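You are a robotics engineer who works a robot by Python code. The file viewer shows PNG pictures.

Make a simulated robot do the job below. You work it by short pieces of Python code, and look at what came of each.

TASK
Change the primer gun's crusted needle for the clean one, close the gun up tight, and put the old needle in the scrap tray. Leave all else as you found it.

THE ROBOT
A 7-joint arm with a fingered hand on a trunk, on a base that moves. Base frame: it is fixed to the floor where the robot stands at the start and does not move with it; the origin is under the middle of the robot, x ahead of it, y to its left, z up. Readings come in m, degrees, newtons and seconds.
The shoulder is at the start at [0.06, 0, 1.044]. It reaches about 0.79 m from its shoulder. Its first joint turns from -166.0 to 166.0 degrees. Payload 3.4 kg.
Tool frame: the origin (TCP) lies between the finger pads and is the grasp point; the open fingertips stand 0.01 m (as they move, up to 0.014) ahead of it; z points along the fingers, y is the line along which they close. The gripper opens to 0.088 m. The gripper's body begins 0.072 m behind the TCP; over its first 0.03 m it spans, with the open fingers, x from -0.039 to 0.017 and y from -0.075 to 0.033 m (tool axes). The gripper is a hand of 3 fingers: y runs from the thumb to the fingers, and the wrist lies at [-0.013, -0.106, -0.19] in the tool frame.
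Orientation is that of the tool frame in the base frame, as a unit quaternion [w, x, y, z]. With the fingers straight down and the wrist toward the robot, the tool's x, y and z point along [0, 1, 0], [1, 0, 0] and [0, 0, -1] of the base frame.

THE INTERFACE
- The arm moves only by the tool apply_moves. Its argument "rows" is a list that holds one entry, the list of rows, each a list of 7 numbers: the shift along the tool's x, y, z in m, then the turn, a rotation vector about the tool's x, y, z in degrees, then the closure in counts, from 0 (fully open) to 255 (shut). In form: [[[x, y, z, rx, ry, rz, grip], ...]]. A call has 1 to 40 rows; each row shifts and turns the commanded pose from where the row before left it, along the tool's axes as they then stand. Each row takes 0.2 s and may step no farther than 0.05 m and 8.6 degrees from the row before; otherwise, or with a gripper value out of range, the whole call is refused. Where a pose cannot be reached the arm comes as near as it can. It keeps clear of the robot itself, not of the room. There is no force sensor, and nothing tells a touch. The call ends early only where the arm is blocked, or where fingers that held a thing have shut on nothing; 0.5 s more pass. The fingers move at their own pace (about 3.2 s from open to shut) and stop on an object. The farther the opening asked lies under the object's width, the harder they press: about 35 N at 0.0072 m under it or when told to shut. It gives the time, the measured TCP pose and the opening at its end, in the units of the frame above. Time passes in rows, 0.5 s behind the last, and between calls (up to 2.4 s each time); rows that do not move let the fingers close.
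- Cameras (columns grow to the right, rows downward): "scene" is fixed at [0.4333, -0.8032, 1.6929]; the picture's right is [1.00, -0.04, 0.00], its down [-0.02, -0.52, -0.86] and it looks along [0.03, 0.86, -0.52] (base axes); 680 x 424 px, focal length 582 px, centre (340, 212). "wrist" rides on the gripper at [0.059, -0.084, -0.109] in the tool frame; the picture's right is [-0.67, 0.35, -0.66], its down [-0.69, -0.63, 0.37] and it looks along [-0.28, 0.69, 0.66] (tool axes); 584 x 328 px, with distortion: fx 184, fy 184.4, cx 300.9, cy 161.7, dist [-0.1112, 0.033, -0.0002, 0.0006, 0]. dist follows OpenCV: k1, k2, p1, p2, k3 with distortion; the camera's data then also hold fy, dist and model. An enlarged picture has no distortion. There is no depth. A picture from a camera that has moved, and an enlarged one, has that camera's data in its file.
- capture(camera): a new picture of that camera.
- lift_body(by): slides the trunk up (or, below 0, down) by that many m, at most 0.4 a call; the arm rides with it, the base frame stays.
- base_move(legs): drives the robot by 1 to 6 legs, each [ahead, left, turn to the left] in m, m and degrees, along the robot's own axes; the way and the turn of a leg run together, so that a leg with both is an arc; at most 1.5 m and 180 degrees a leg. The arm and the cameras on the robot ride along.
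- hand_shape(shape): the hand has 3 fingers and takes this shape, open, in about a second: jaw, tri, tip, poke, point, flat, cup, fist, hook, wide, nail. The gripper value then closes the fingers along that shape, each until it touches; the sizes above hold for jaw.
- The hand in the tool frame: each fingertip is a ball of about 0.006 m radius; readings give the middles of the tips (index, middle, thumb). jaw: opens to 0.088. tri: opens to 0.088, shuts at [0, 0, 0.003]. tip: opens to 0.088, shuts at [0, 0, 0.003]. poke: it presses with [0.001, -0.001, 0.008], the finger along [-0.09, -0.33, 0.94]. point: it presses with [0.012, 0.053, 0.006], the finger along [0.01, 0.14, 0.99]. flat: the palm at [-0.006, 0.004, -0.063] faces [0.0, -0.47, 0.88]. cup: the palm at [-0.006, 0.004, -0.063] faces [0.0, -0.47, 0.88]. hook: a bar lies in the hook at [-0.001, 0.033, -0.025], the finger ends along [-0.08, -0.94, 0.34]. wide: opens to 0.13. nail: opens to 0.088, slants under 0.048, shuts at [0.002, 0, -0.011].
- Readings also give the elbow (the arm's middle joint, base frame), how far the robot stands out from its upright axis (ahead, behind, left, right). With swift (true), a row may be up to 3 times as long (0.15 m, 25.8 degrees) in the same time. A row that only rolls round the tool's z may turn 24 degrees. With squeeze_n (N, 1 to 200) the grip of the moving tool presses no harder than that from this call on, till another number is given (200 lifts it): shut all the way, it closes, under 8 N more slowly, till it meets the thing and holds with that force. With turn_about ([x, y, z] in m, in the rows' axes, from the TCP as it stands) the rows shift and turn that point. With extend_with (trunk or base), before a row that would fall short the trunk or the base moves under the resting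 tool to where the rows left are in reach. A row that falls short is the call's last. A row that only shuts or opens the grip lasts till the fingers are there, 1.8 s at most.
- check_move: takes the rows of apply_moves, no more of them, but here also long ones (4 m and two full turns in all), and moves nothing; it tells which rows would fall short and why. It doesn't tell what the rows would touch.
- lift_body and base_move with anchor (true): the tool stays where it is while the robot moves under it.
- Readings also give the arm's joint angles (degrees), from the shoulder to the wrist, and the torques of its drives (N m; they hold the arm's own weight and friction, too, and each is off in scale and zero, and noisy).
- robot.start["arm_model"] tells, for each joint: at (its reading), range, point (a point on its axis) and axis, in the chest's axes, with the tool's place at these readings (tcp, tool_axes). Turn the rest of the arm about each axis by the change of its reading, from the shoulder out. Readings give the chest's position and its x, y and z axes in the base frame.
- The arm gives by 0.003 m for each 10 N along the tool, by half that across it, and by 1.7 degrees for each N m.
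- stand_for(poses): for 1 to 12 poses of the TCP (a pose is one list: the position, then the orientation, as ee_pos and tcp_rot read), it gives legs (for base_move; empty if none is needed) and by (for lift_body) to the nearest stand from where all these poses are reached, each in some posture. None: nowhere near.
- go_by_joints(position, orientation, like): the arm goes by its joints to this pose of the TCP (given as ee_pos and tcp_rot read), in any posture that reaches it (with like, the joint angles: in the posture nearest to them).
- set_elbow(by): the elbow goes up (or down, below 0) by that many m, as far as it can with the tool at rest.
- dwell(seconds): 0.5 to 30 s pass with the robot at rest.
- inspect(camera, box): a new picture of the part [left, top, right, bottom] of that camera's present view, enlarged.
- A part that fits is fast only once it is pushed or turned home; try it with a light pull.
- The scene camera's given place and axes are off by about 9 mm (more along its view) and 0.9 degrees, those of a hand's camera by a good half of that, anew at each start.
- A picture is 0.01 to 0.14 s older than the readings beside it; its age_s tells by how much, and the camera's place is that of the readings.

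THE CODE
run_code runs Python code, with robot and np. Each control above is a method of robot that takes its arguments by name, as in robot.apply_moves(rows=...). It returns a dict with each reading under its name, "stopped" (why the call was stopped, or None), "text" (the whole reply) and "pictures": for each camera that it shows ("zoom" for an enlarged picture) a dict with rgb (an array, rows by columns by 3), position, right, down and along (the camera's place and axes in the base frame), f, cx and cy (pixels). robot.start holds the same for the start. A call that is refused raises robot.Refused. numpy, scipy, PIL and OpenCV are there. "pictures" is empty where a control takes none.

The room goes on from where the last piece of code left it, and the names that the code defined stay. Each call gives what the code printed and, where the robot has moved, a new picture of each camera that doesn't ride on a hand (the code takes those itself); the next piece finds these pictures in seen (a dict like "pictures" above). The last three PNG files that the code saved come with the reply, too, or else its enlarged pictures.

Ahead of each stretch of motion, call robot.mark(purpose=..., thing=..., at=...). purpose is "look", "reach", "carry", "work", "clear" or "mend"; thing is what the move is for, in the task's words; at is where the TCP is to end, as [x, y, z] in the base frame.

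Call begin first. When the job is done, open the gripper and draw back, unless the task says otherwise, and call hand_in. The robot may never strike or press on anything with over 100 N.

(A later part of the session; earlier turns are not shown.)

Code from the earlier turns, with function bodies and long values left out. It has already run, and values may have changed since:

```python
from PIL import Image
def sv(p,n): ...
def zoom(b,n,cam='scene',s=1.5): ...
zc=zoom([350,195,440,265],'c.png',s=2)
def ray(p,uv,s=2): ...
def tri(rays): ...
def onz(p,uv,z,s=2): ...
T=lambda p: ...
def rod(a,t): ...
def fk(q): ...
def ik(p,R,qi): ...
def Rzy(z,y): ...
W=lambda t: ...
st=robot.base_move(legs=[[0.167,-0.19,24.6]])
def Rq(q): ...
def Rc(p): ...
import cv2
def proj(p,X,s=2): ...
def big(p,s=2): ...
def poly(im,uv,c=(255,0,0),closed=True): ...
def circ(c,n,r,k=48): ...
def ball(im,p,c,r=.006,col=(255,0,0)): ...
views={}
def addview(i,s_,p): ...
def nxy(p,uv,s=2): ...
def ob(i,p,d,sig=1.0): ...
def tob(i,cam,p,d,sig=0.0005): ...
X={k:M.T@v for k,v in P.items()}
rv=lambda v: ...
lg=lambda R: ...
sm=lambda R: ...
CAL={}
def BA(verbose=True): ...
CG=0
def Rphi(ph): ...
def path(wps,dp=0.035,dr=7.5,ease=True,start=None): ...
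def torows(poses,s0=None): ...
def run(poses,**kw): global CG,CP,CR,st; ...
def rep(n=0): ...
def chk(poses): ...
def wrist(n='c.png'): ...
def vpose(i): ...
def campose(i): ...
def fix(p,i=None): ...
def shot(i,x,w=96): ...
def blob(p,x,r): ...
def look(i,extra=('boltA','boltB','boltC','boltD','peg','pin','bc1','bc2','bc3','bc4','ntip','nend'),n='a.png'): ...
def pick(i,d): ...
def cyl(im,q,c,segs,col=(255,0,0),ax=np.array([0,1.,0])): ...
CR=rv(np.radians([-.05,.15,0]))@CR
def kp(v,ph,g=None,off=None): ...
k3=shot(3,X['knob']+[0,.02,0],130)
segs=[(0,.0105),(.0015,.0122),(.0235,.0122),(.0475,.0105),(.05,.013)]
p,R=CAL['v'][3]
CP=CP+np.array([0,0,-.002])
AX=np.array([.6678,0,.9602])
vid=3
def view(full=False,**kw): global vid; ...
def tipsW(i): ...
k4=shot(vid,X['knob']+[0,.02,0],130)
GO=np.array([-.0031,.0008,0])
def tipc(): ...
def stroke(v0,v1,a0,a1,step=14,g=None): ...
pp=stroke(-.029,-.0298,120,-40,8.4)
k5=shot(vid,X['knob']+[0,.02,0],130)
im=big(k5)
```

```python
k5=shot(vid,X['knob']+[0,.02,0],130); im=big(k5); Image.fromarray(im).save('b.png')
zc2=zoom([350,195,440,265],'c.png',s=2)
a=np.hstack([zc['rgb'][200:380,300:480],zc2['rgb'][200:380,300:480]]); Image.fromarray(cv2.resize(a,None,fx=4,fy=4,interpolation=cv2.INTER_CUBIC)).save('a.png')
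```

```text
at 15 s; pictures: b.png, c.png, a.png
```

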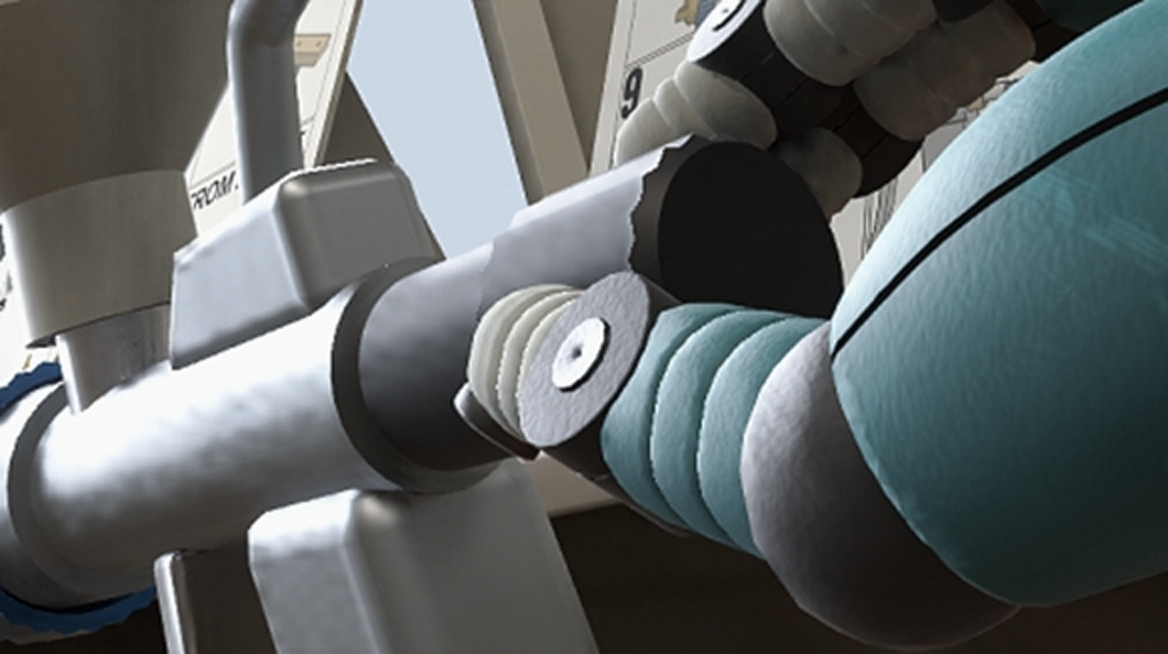

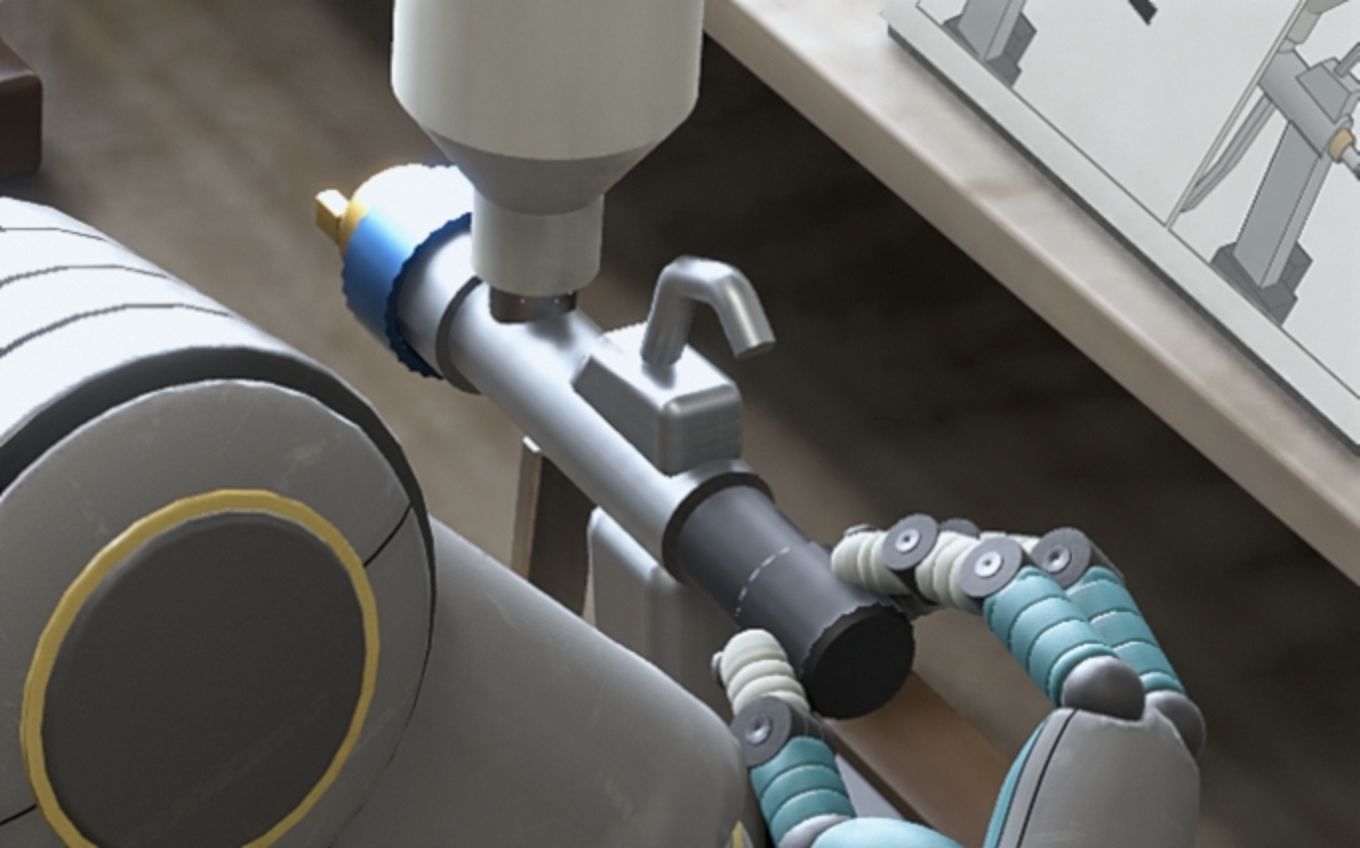

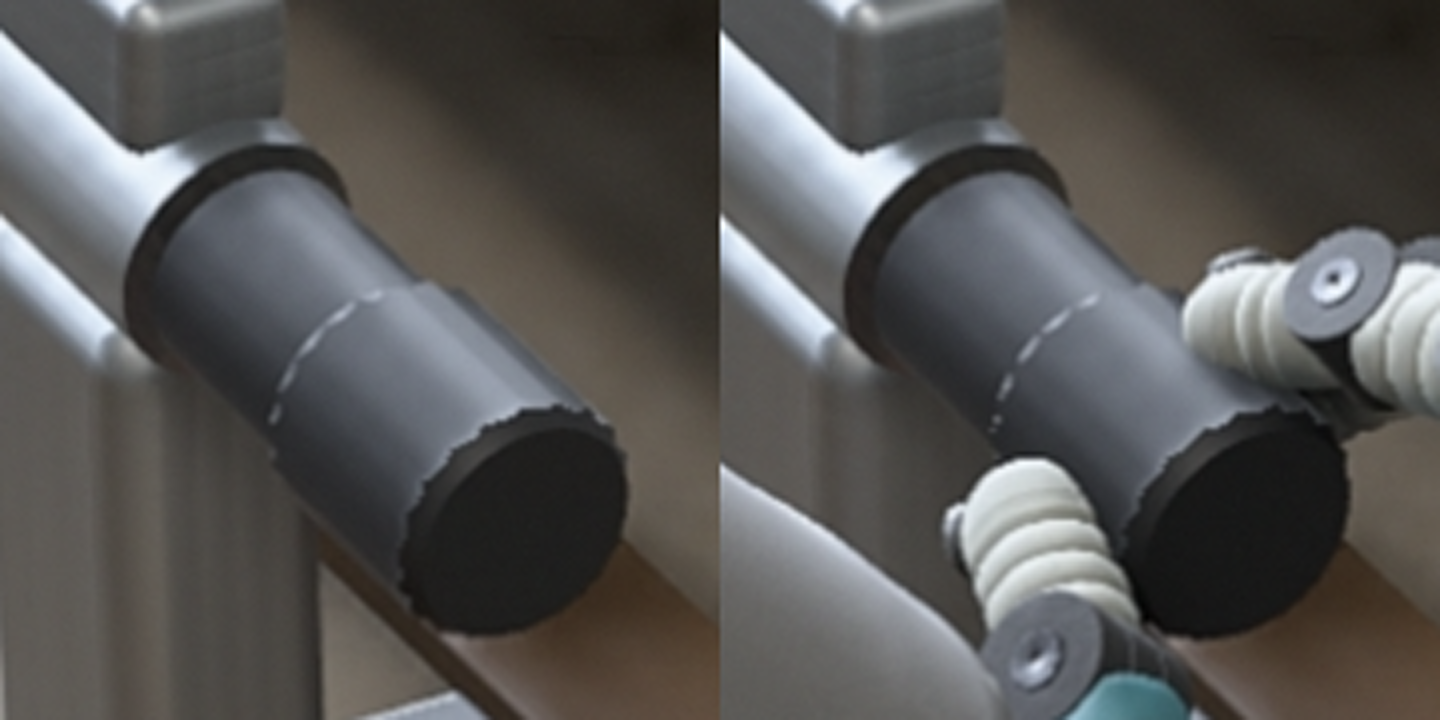

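```python
qz=fix(zc,'S'); dv=proj(qz,X['knob']+[0,-.001,0],1)-proj(qz,X['knob'],1); print('px per mm',dv)
def gray(p): return p['rgb'].astype(np.float32).mean(2)
def prof(p,v,r,a0,a1,ds):
    q=fix(p,'S'); g=gray(p); a=np.radians(np.linspace(a0,a1,60)); out=[]
    for d in ds:
        uv=proj(q,np.array([AX[0],v+d,AX[2]])+r*np.c_[np.cos(a),0*a,np.sin(a)],1).astype(np.float32)
        out.append(cv2.remap(g,uv[None,:,0],uv[None,:,1],cv2.INTER_CUBIC).mean())
    return np.array(out)
def edge(p,v,r,a0,a1,sign,lo=-.003,hi=.003):
    ds=np.arange(lo,hi,.00005); g=np.gradient(prof(p,v,r,a0,a1,ds))*sign; w=np.clip(g-g.max()*.5,0,None); return v+(w*ds).sum()/w.sum()
def knobv(p): return np.array([edge(p,.0095,.0105,80,140,-1),edge(p,-.0365,.012,85,145,1),edge(p,.0125,.013,80,160,1)])*1000
print(knobv(zc),knobv(zc2))
for i in range(2): print(knobv(robot.inspect(camera='scene',box=[350,195,440,265])['pictures']['zoom']))
Image.fromarray(np.zeros((8,8,3),np.uint8)).save('a.png')
```

```text
px per mm [1.4893 1.4087]
[  9.3092 -36.7405  10.4801] [  8.9414 -37.1064  10.4798]
[  8.94   -37.109   10.4791]
[  8.9434 -37.1023  10.4812]
at 15 s; pictures: a.png
```

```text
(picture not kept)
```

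```python
def runo(poses,off,**kw):
    global CP,CR,CG,st
    rows=torows([(p+R@off,R,g) for p,R,g in poses],(CP+CR@off,CR))
    rows=[[0.0 if abs(x)<2e-5 and j<5 else x for j,x in enumerate(r_)] for r_ in rows]
    st=robot.apply_moves(rows=[rows],turn_about=[float(x) for x in off],**kw)
    CP,CR,CG=poses[-1][0].copy(),poses[-1][1].copy(),int(round(poses[-1][2])); rep(len(rows)); return st
def sview(n='c.png'):
    p=zoom([350,195,440,265],n,s=2); print('knob',knobv(p)-knobv(zc)); return p
pp=[kp(-.0298,-40,135)]+stroke(-.0298,-.0298,-40,120,23,135)+[kp(-.0298,120,255),kp(-.0298,120,255),kp(-.031,114,255)]+stroke(-.031,-.031,114,-40,16,255)
runo(pp,GO); print(tipc()); s3=sview()
```

```text
rows 23 t 23.2 stopped None pos [ 0.6669 -0.0292  0.9616] err mm [ 1.7  1.8 -0.5] deg [ 0.16 -0.21 -0.01] open 0.0141
  tips [[0.0049, 0.0119, 0.0031], [-0.0097, 0.0156, 0.0034], [-0.0004, -0.014, 0.0019]] 
  q [-5.9, 59.9, -6.9, 93.6, 132.1, 101.3, -98.0] tq [1.38, -11.76, -0.59, -5.0, 0.94, 0.7, -0.03] chest z 1.0441
(array([-0.0057,  0.0006]), np.float64(0.015529981401993838))
knob [-0.8161 -0.8513  0.0045]
at 23 s; pictures: scene, c.png
```

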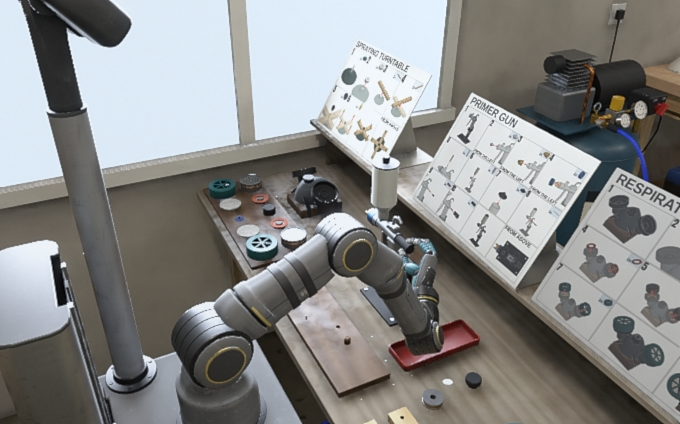

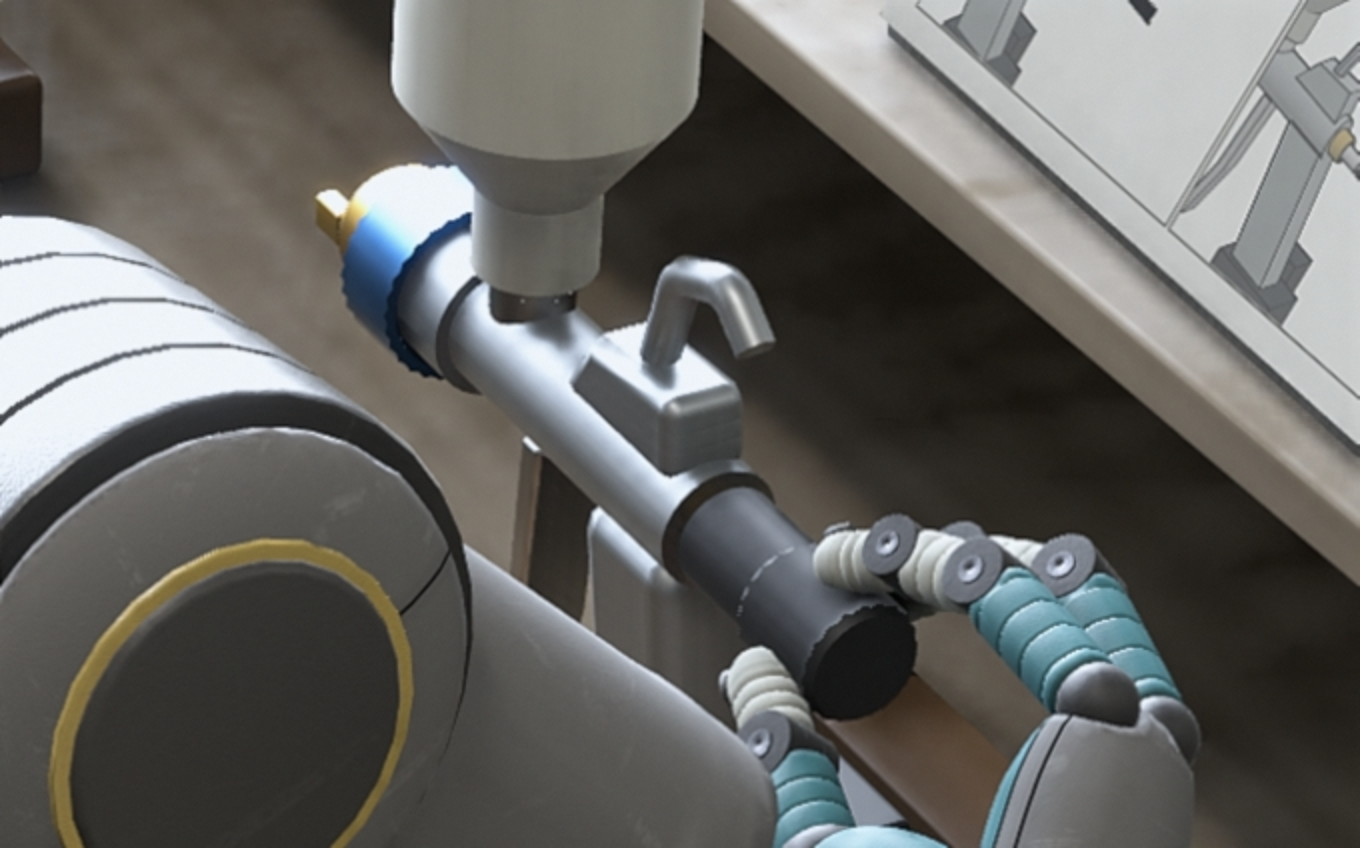

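```python
def unscrew(v0,v1,v2):
    pp=[kp(v0,-40,135)]+stroke(v0,v1,-40,120,23,135)+[kp(v1,120,255),kp(v1,120,255),kp(v2,114,255)]+stroke(v2,v2,114,-40,16,255)
    runo(pp,GO); print(tipc())
unscrew(-.031,-.031,-.0328); s3=sview()
```

```text
rows 23 t 31.1 stopped None pos [ 0.6653 -0.0311  0.9635] err mm [0.1 1.7 1.4] deg [-0.04  0.14 -0.61] open 0.0141
  tips [[0.005, 0.0111, 0.0028], [-0.011, 0.0152, 0.003], [0.0006, -0.0129, 0.0027]] 
  q [-3.7, 59.0, -4.3, 94.6, 130.3, 99.7, -99.3] tq [1.86, -9.85, -1.04, -3.98, 1.06, -0.48, -0.17] chest z 1.0433
(array([-0.0062,  0.0007]), np.float64(0.015236900881982587))
knob [-1.1593 -1.2978  0.0141]
at 31 s; pictures: scene, c.png
```

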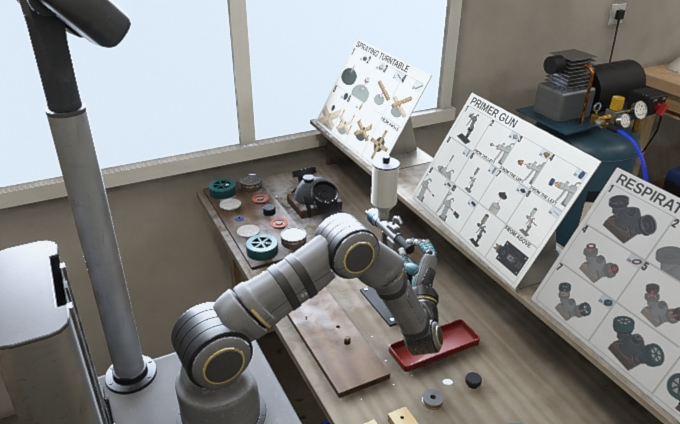

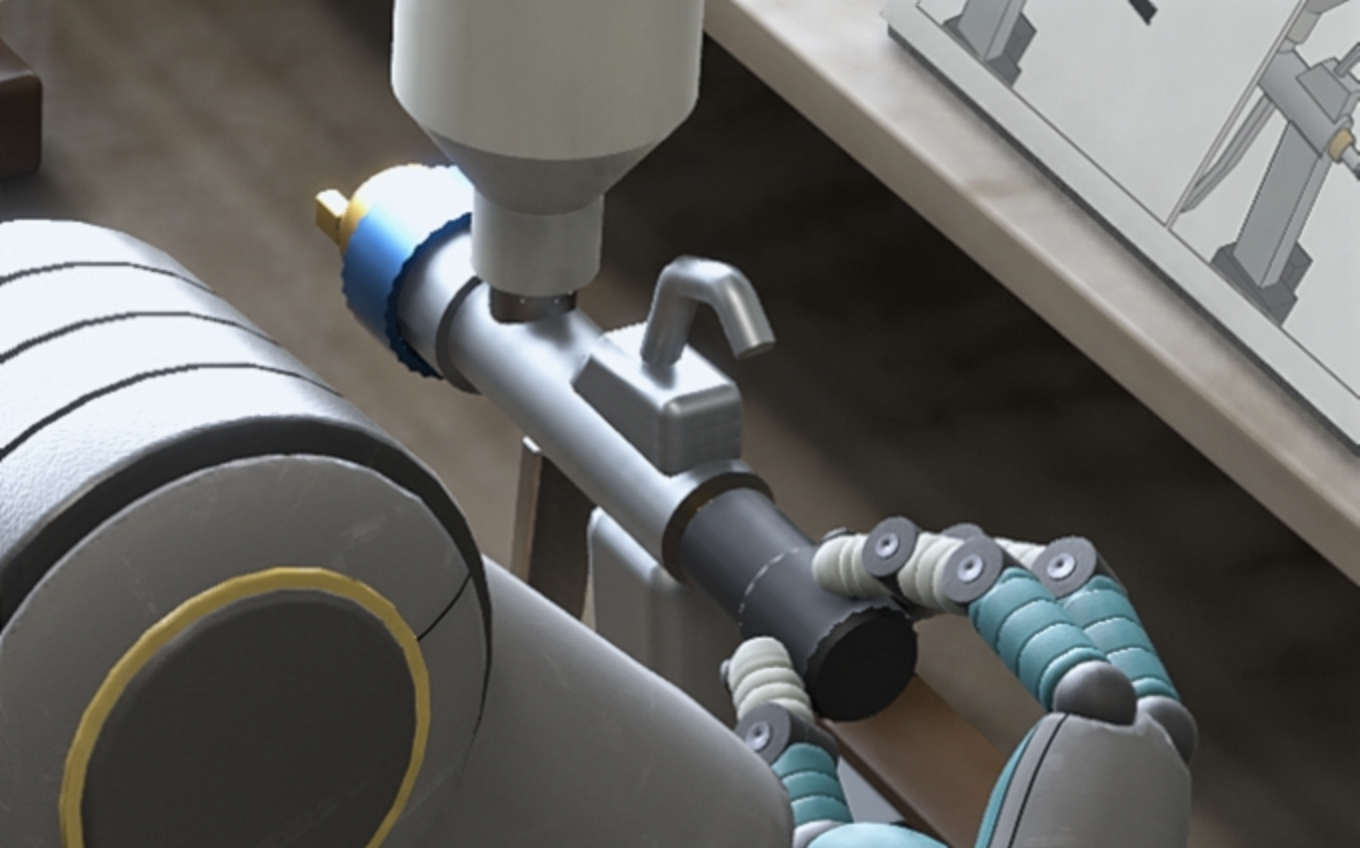

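```python
unscrew(-.0328,-.0315,-.0335); s3=sview()
```

```text
rows 23 t 39.1 stopped None pos [ 0.6652 -0.0308  0.9631] err mm [0.1 2.7 1. ] deg [ 0.11  0.06 -0.05] open 0.0144
  tips [[0.0045, 0.0135, 0.0031], [-0.0089, 0.0149, 0.0032], [0.0023, -0.0137, 0.0021]] 
  q [-3.0, 59.6, -3.7, 93.8, 129.5, 99.8, -99.2] tq [1.93, -11.71, -1.37, -4.58, 1.35, 0.76, 0.03] chest z 1.0443
(array([-0.0036,  0.0005]), np.float64(0.015361611727954257))
knob [-1.5732 -1.7014  0.015 ]
at 39 s; pictures: scene, c.png
```

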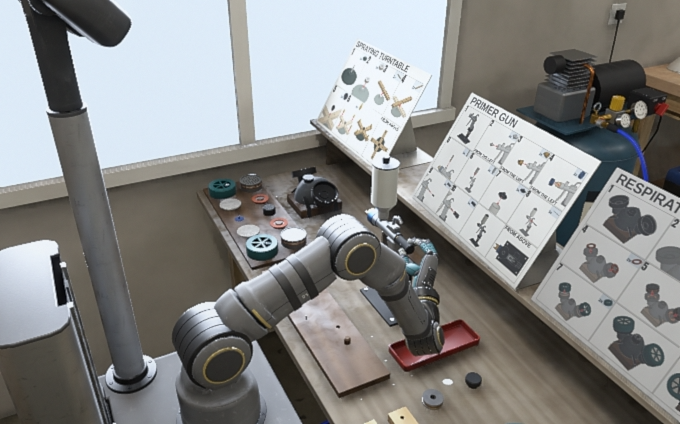

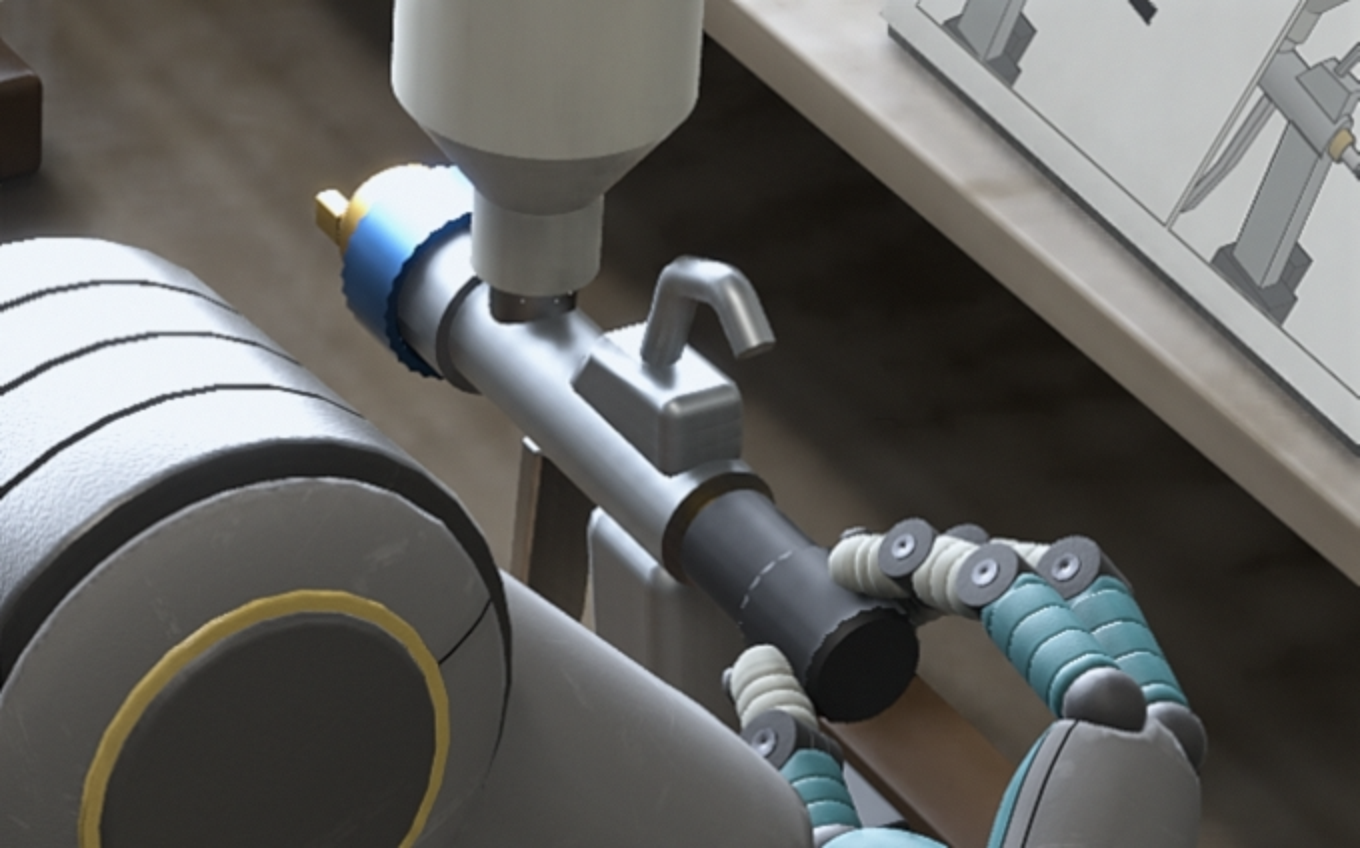

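```python
unscrew(-.033,-.032,-.034); s3=sview()
```

```text
rows 23 t 46.8 stopped None pos [ 0.668  -0.0327  0.9671] err mm [2.8 1.3 5. ] deg [ 0.36 -0.17 -0.01] open 0.0027
  tips [[0.0046, 0.0058, 0.0031], [-0.009, 0.0102, 0.0041], [0.0107, 0.0047, -0.0033]] 
  q [-0.6, 59.1, -1.1, 93.5, 127.6, 98.4, -99.7] tq [-1.4, -3.96, -1.18, 1.67, -2.63, -0.63, -0.23] chest z 1.0441
(array([0.0212, 0.0802]), np.float64(0.07626976002861494))
knob [-1.6921  0.8316  0.0167]
at 47 s; pictures: scene, c.png
```

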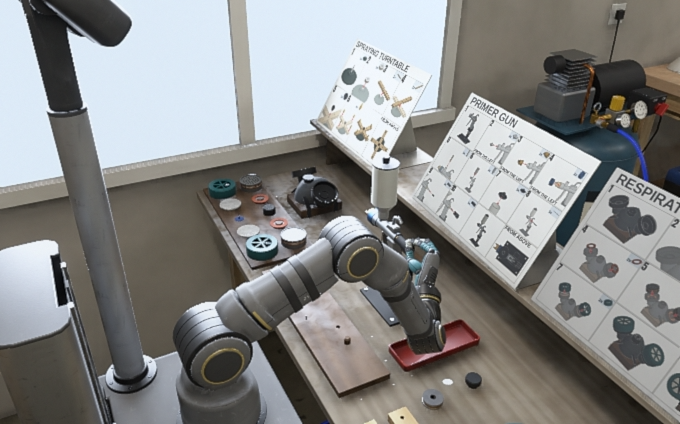

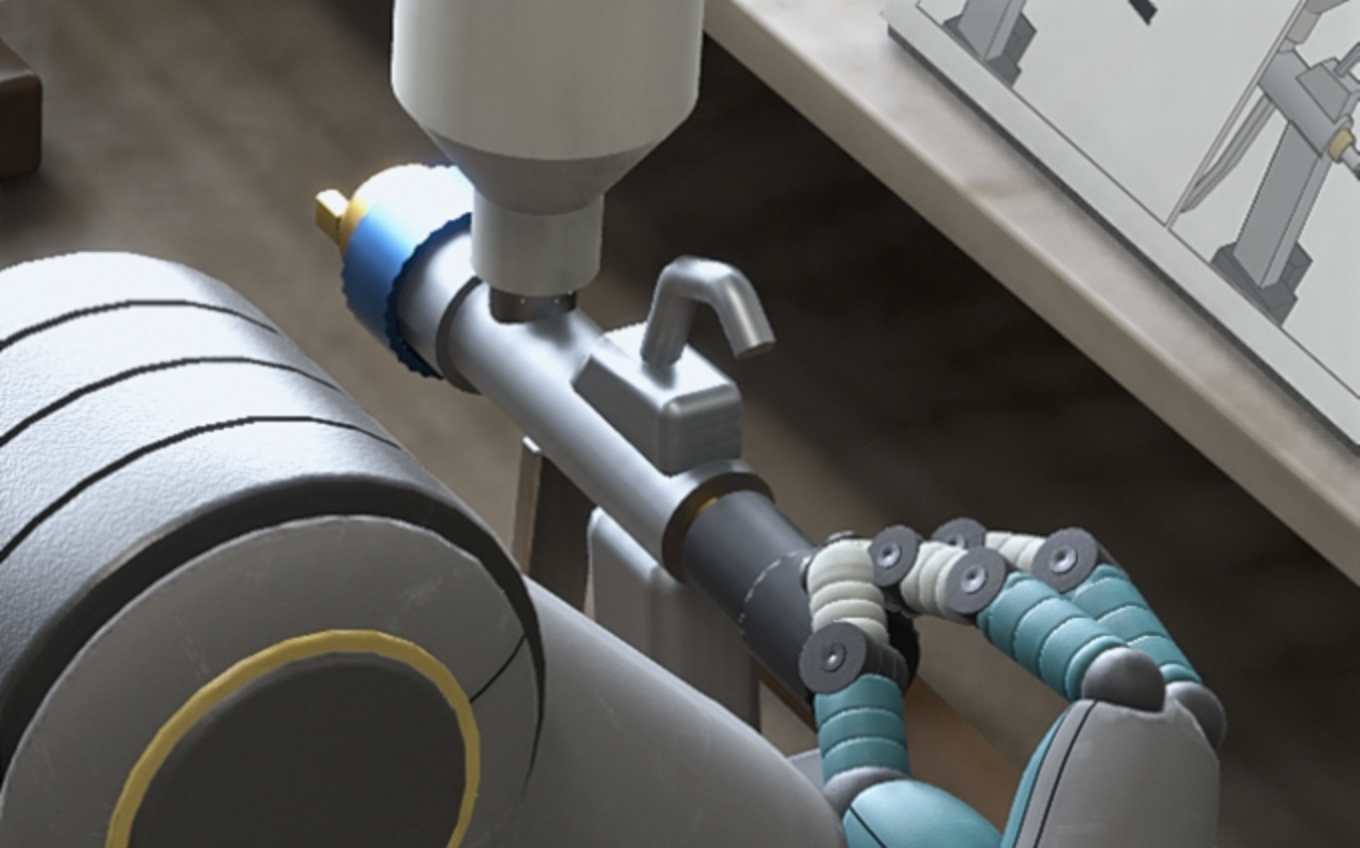

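```python
view(); k6=shot(vid,X['knob']+[0,.02,0],130); Image.fromarray(big(k6)).save('b.png')
a=np.hstack([zc['rgb'][200:380,300:480],s3['rgb'][200:380,300:480]]); Image.fromarray(cv2.resize(a,None,fx=4,fy=4,interpolation=cv2.INTER_CUBIC)).save('a.png')
```

```text
at 47 s; pictures: w.png, b.png, a.png
```

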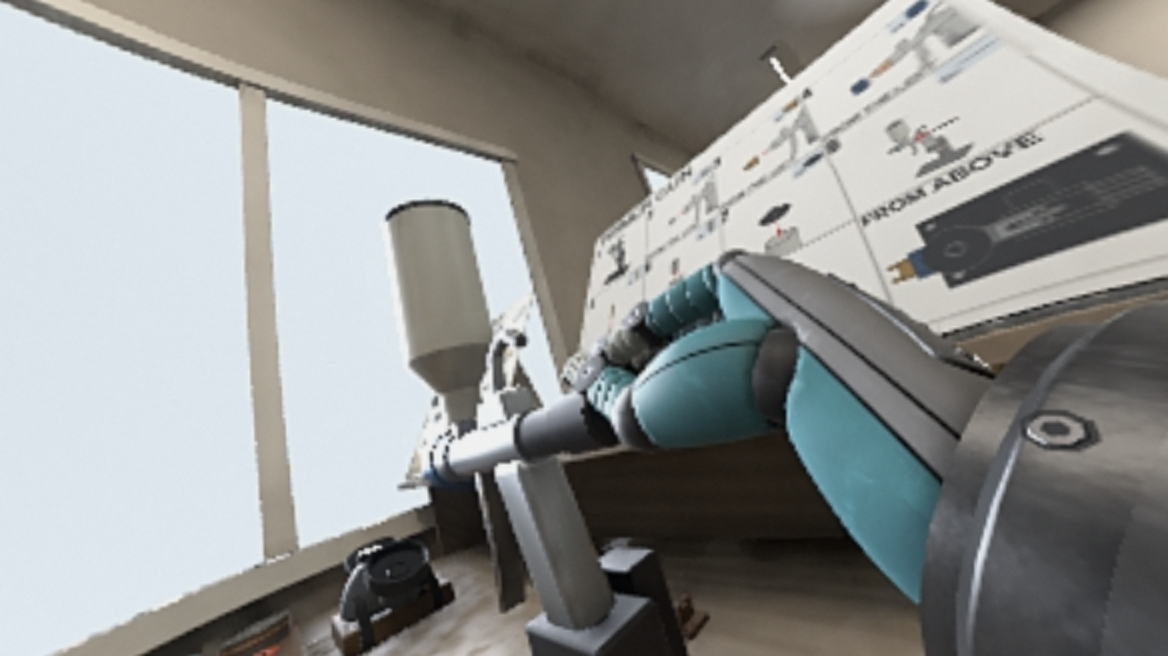

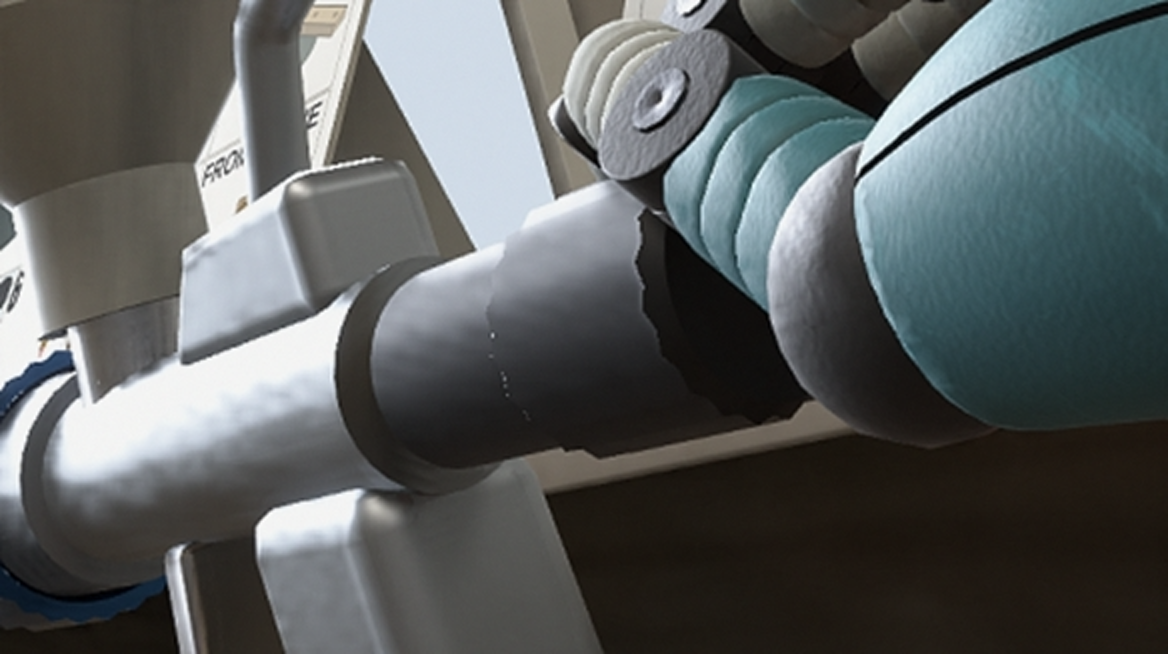

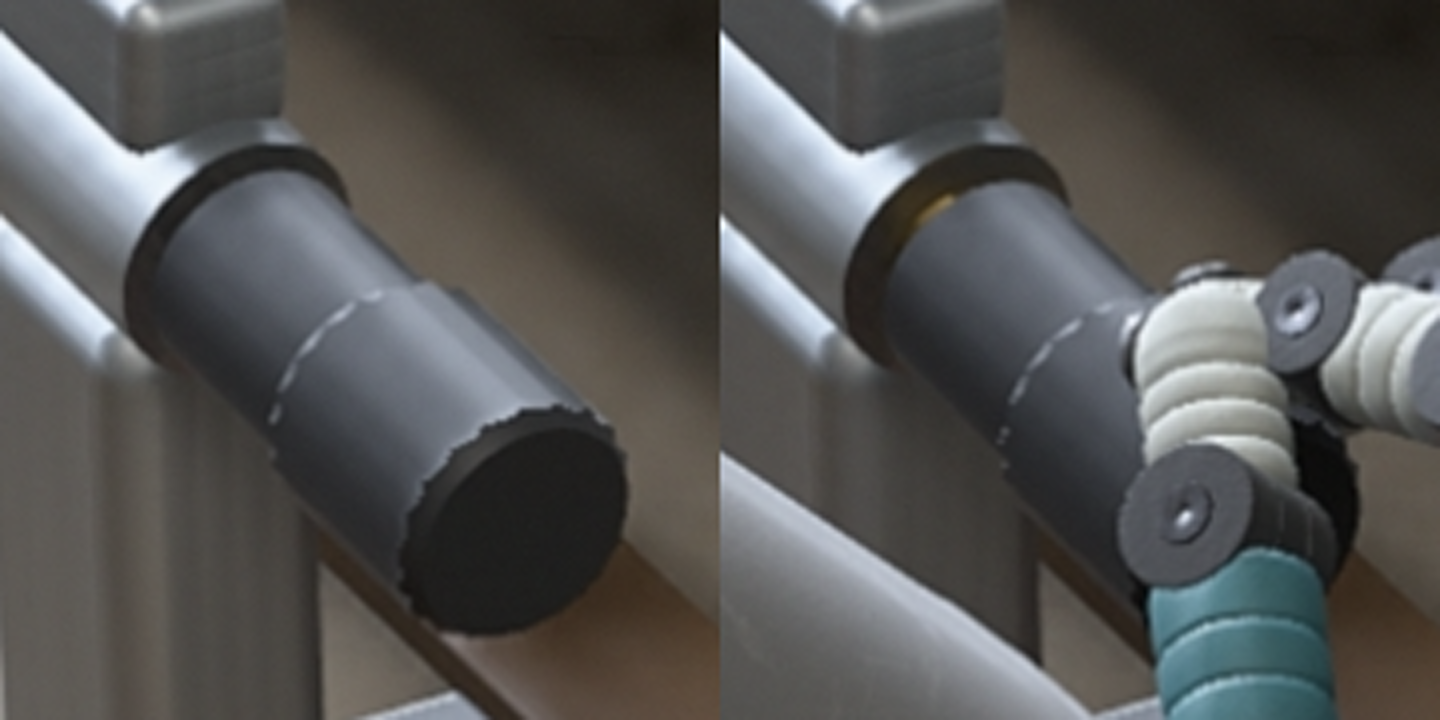

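```python
robot.mark(purpose='mend',thing="primer gun's rear knob (grip anew)",at=W(kp(-.031,120)[0]).tolist())
p1=CP+CR@np.array([.007,.003,0])
run([(p1,CR,135),(p1,CR,130),(p1,CR,130)],squeeze_n=14); s3=sview()
```

```text
rows 3 t 48.2 stopped None pos [ 0.6645 -0.0324  0.9698] err mm [1.5 1.6 0.4] deg [-0.02 -0.02 -0.1 ] open 0.0434
  tips [[0.0054, 0.0272, 0.0027], [-0.0085, 0.0266, 0.0026], [-0.0002, -0.0278, 0.0033]] 
  q [-0.7, 57.8, -1.2, 95.2, 127.3, 98.2, -100.0] tq [0.01, -11.21, 0.2, -3.78, 0.31, 0.6, 0.03] chest z 1.044
knob [-1.7493 -2.1583  0.0175]
at 48 s; pictures: scene, c.png
```

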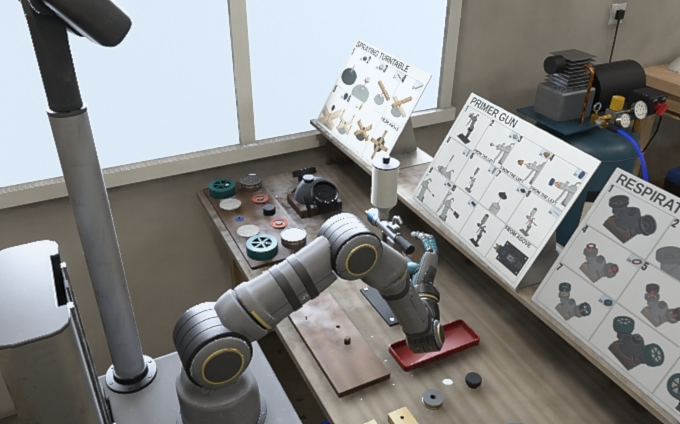

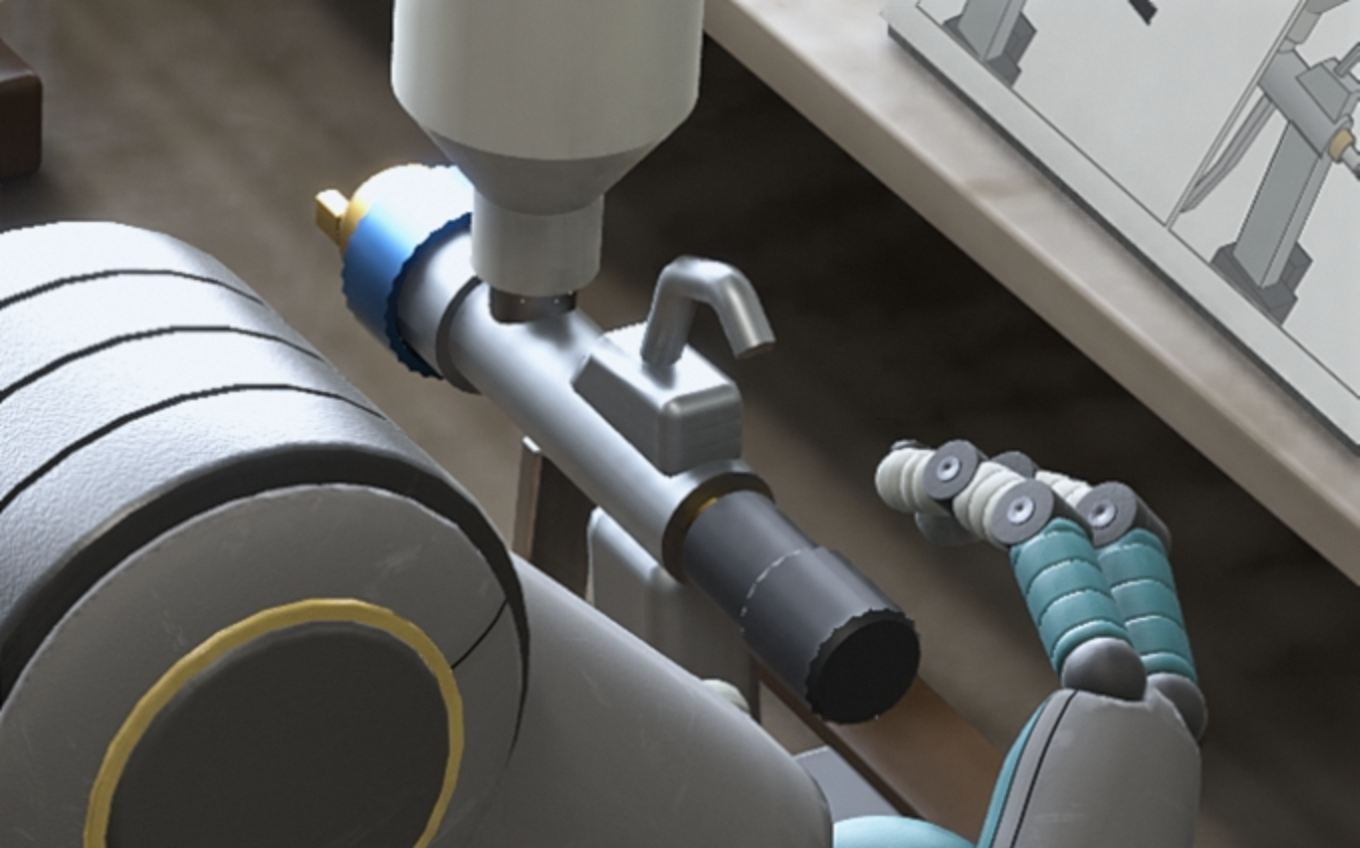

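```python
view(); k7=shot(vid,X['knob']+[0,.02,0],130); v7=vid; C7=(CP.copy(),CR.copy()); s7=s3
im=big(k7); cyl(im,fix(k7),X['knob']+[0,-.00216,0],segs); Image.fromarray(im).save('c.png')
GO=np.array([-.0015,.0006,0])
a=stroke(-.033,-.031,-40,120,22,130); d0=CP-kp(-.033,-40)[0]
pp=[kp(-.031,-32,130)]+stroke(-.031,-.031,-32,120,23,130)
runo(pp,GO)
view(True); k8=shot(vid,X['knob']+[0,.02,0],130); v8=vid
im=big(k8); cyl(im,fix(k8),X['knob']+[0,-.00216,0],segs); Image.fromarray(im).save('b.png')
```

```text
rows 9 t 50.7 stopped None pos [ 0.669  -0.0319  0.9608] err mm [-0.4 -0.9  0.8] deg [ 0.07 -0.15  0.06] open 0.0434
  tips [[0.0054, 0.0272, 0.0027], [-0.0085, 0.0266, 0.0026], [-0.0002, -0.0278, 0.0033]] 
  q [-5.8, 56.6, -11.4, 59.3, 61.5, 96.3, 91.4] tq [0.23, -11.69, -0.13, -5.37, 0.68, 0.41, 0.04] chest z 1.044
at 51 s; pictures: scene, w.png, a.png, b.png
```

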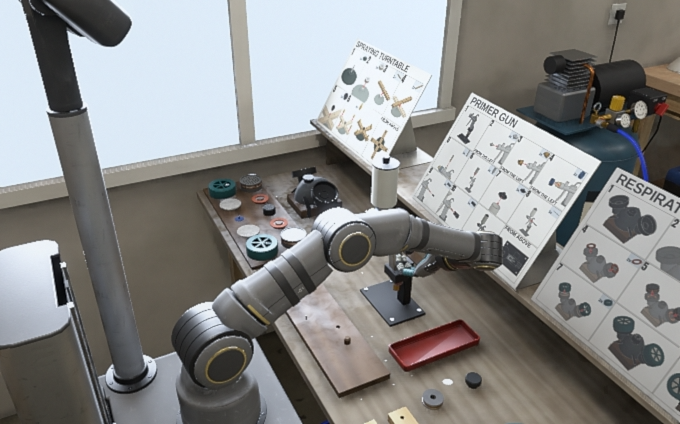

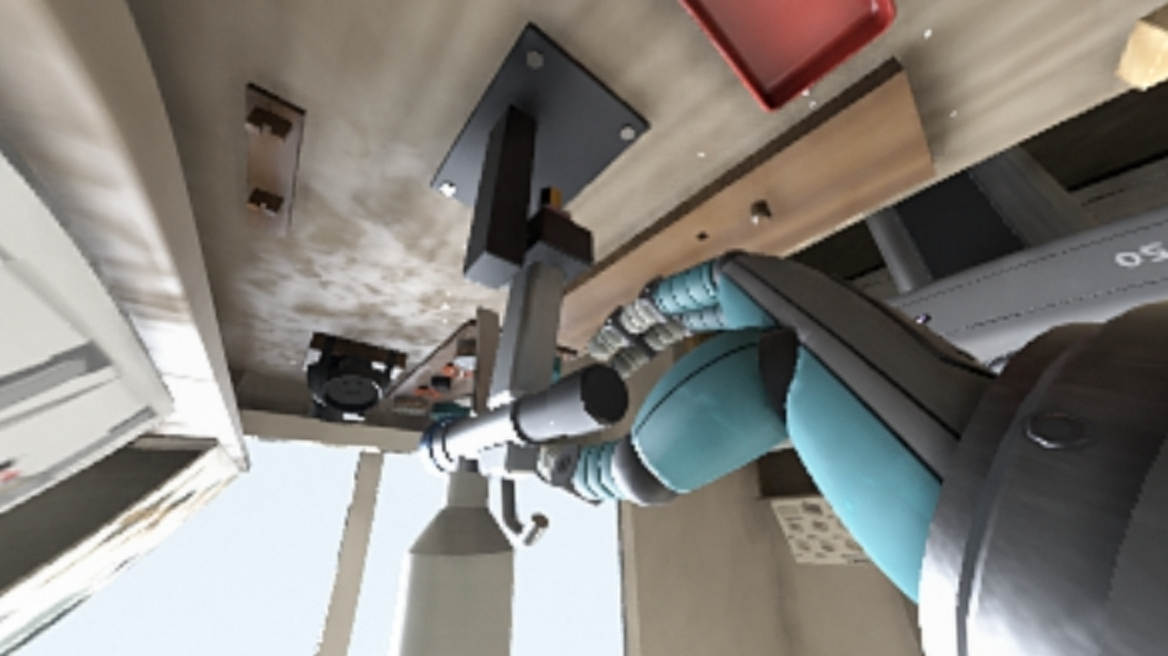

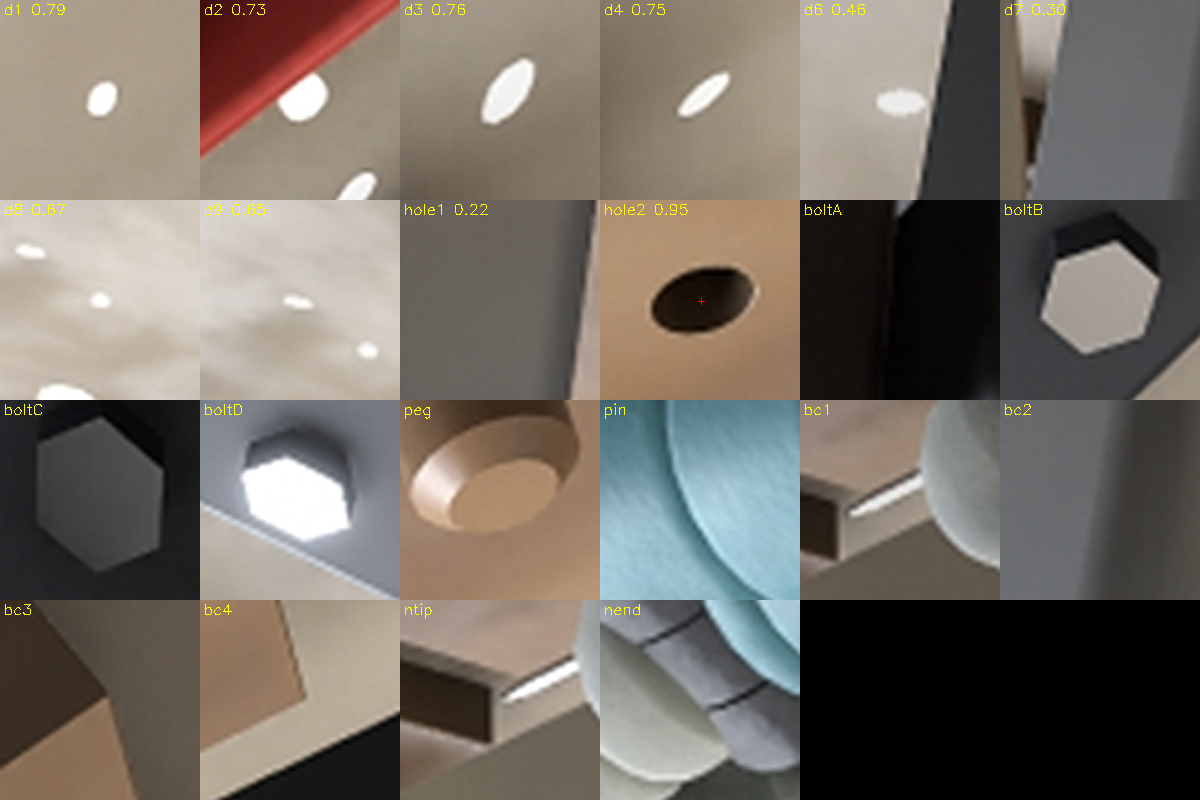

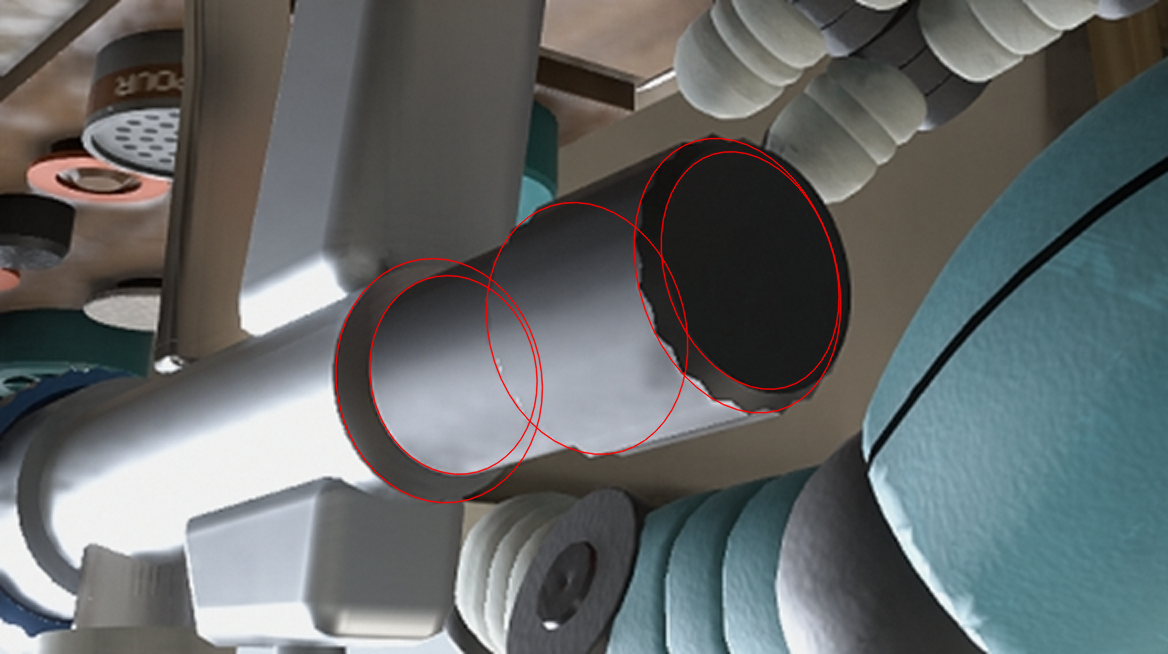

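```python
pick(v8,{'d1':(102,99),'d3':(508,91),'d4':(704,94),'d6':(901,102),'d8':(100,301),'d9':(298,302),'boltB':(1100,298),'boltC':(99,495),'boltD':(297,499),'peg':(503,496),'bc3':(108,695),'bc4':(307,698)})
CP=CP+np.array([0,0,.0006])
def corr(pp,a,b):
    n=len(pp); return [(p+np.array(a)+(np.array(b)-np.array(a))*(i+1)/n,R,g) for i,(p,R,g) in enumerate(pp)]
robot.mark(purpose='work',thing="primer gun's rear knob (unscrew)",at=W(kp(-.034,-40)[0]).tolist())
pp=[kp(-.031,120,150),kp(-.031,120,255),kp(-.031,120,255)]+corr(stroke(-.031,-.0355,120,-40,8.4,255),[0,0,0],[-.001,0,0])
runo(pp,GO); print(tipc()); s3=sview()
```

```text
rows 24 t 57.5 stopped None pos [ 0.668  -0.0328  0.9599] err mm [ 2.6  2.7 -1.1] deg [ 0.31 -0.24 -0.07] open 0.018
  tips [[0.0048, 0.014, 0.0027], [-0.009, 0.0136, 0.0037], [-0.0002, -0.015, 0.0027]] 
  q [0.4, 60.0, 0.3, 93.3, 126.7, 98.0, -100.9] tq [2.45, -12.27, -1.0, -4.94, 1.16, 1.15, 0.16] chest z 1.0429
(array([-0.0017,  0.0002]), np.float64(0.015265030902769282))
knob [-2.4418 -2.5286  0.0213]
at 57 s; pictures: scene, c.png
```

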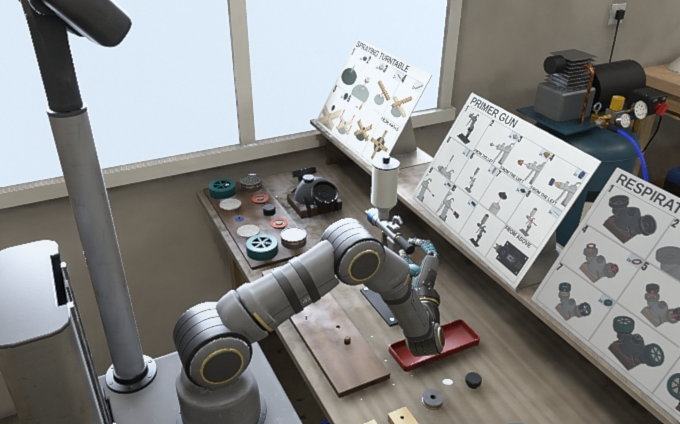

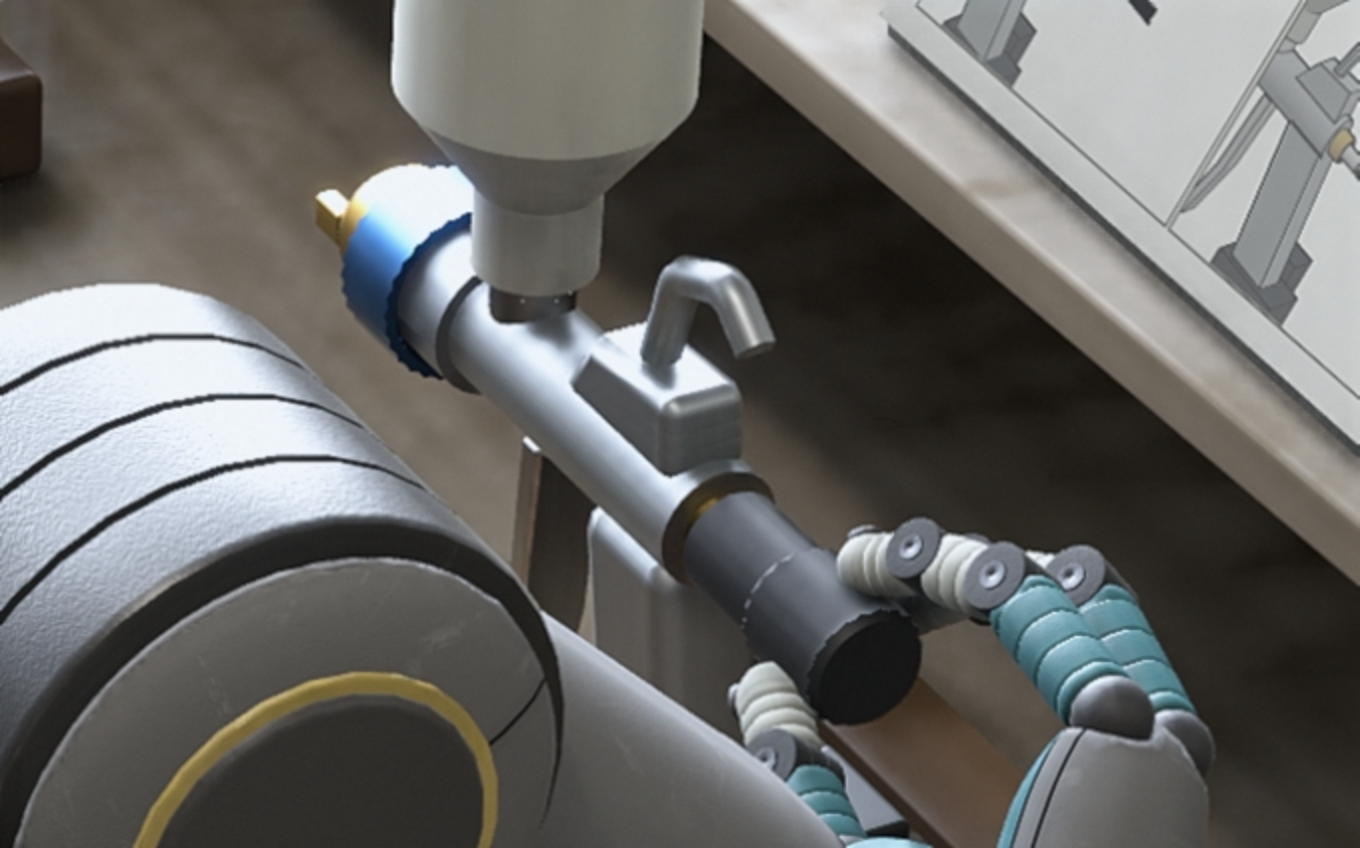

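```python
def unscrew(v1,dv=-.004):
    v0=(CP+CR@GO)[1]
    pp=[(CP,CR,140)]+corr(stroke(v0,v0,-40,114,23,140),CP-kp(v0,-40)[0],CP-kp(v0,-40)[0])+[kp(v1,120,150),kp(v1,120,255),kp(v1,120,255)]+corr(stroke(v1,v1+dv,120,-40,8.4,255),[0,0,0],[-.0005,0,0])
    runo(pp,GO); print(tipc())
unscrew(-.0312); s3=sview()
```

```text
rows 33 t 66.9 stopped None pos [ 0.667  -0.0292  0.9617] err mm [1.1 6.  0.7] deg [-0.12 -0.14  0.13] open 0.0172
  tips [[0.0048, 0.014, 0.0027], [-0.01, 0.0147, 0.0031], [-0.0001, -0.0155, 0.0017]] 
  q [2.3, 59.7, 2.7, 93.3, 124.5, 96.4, -101.5] tq [3.38, -10.03, -1.56, -3.95, 1.16, 0.06, -0.03] chest z 1.0419
(array([-0.0033,  0.0002]), np.float64(0.016000663639492558))
knob [-2.6689 -2.7115  0.0201]
at 67 s; pictures: scene, c.png
```

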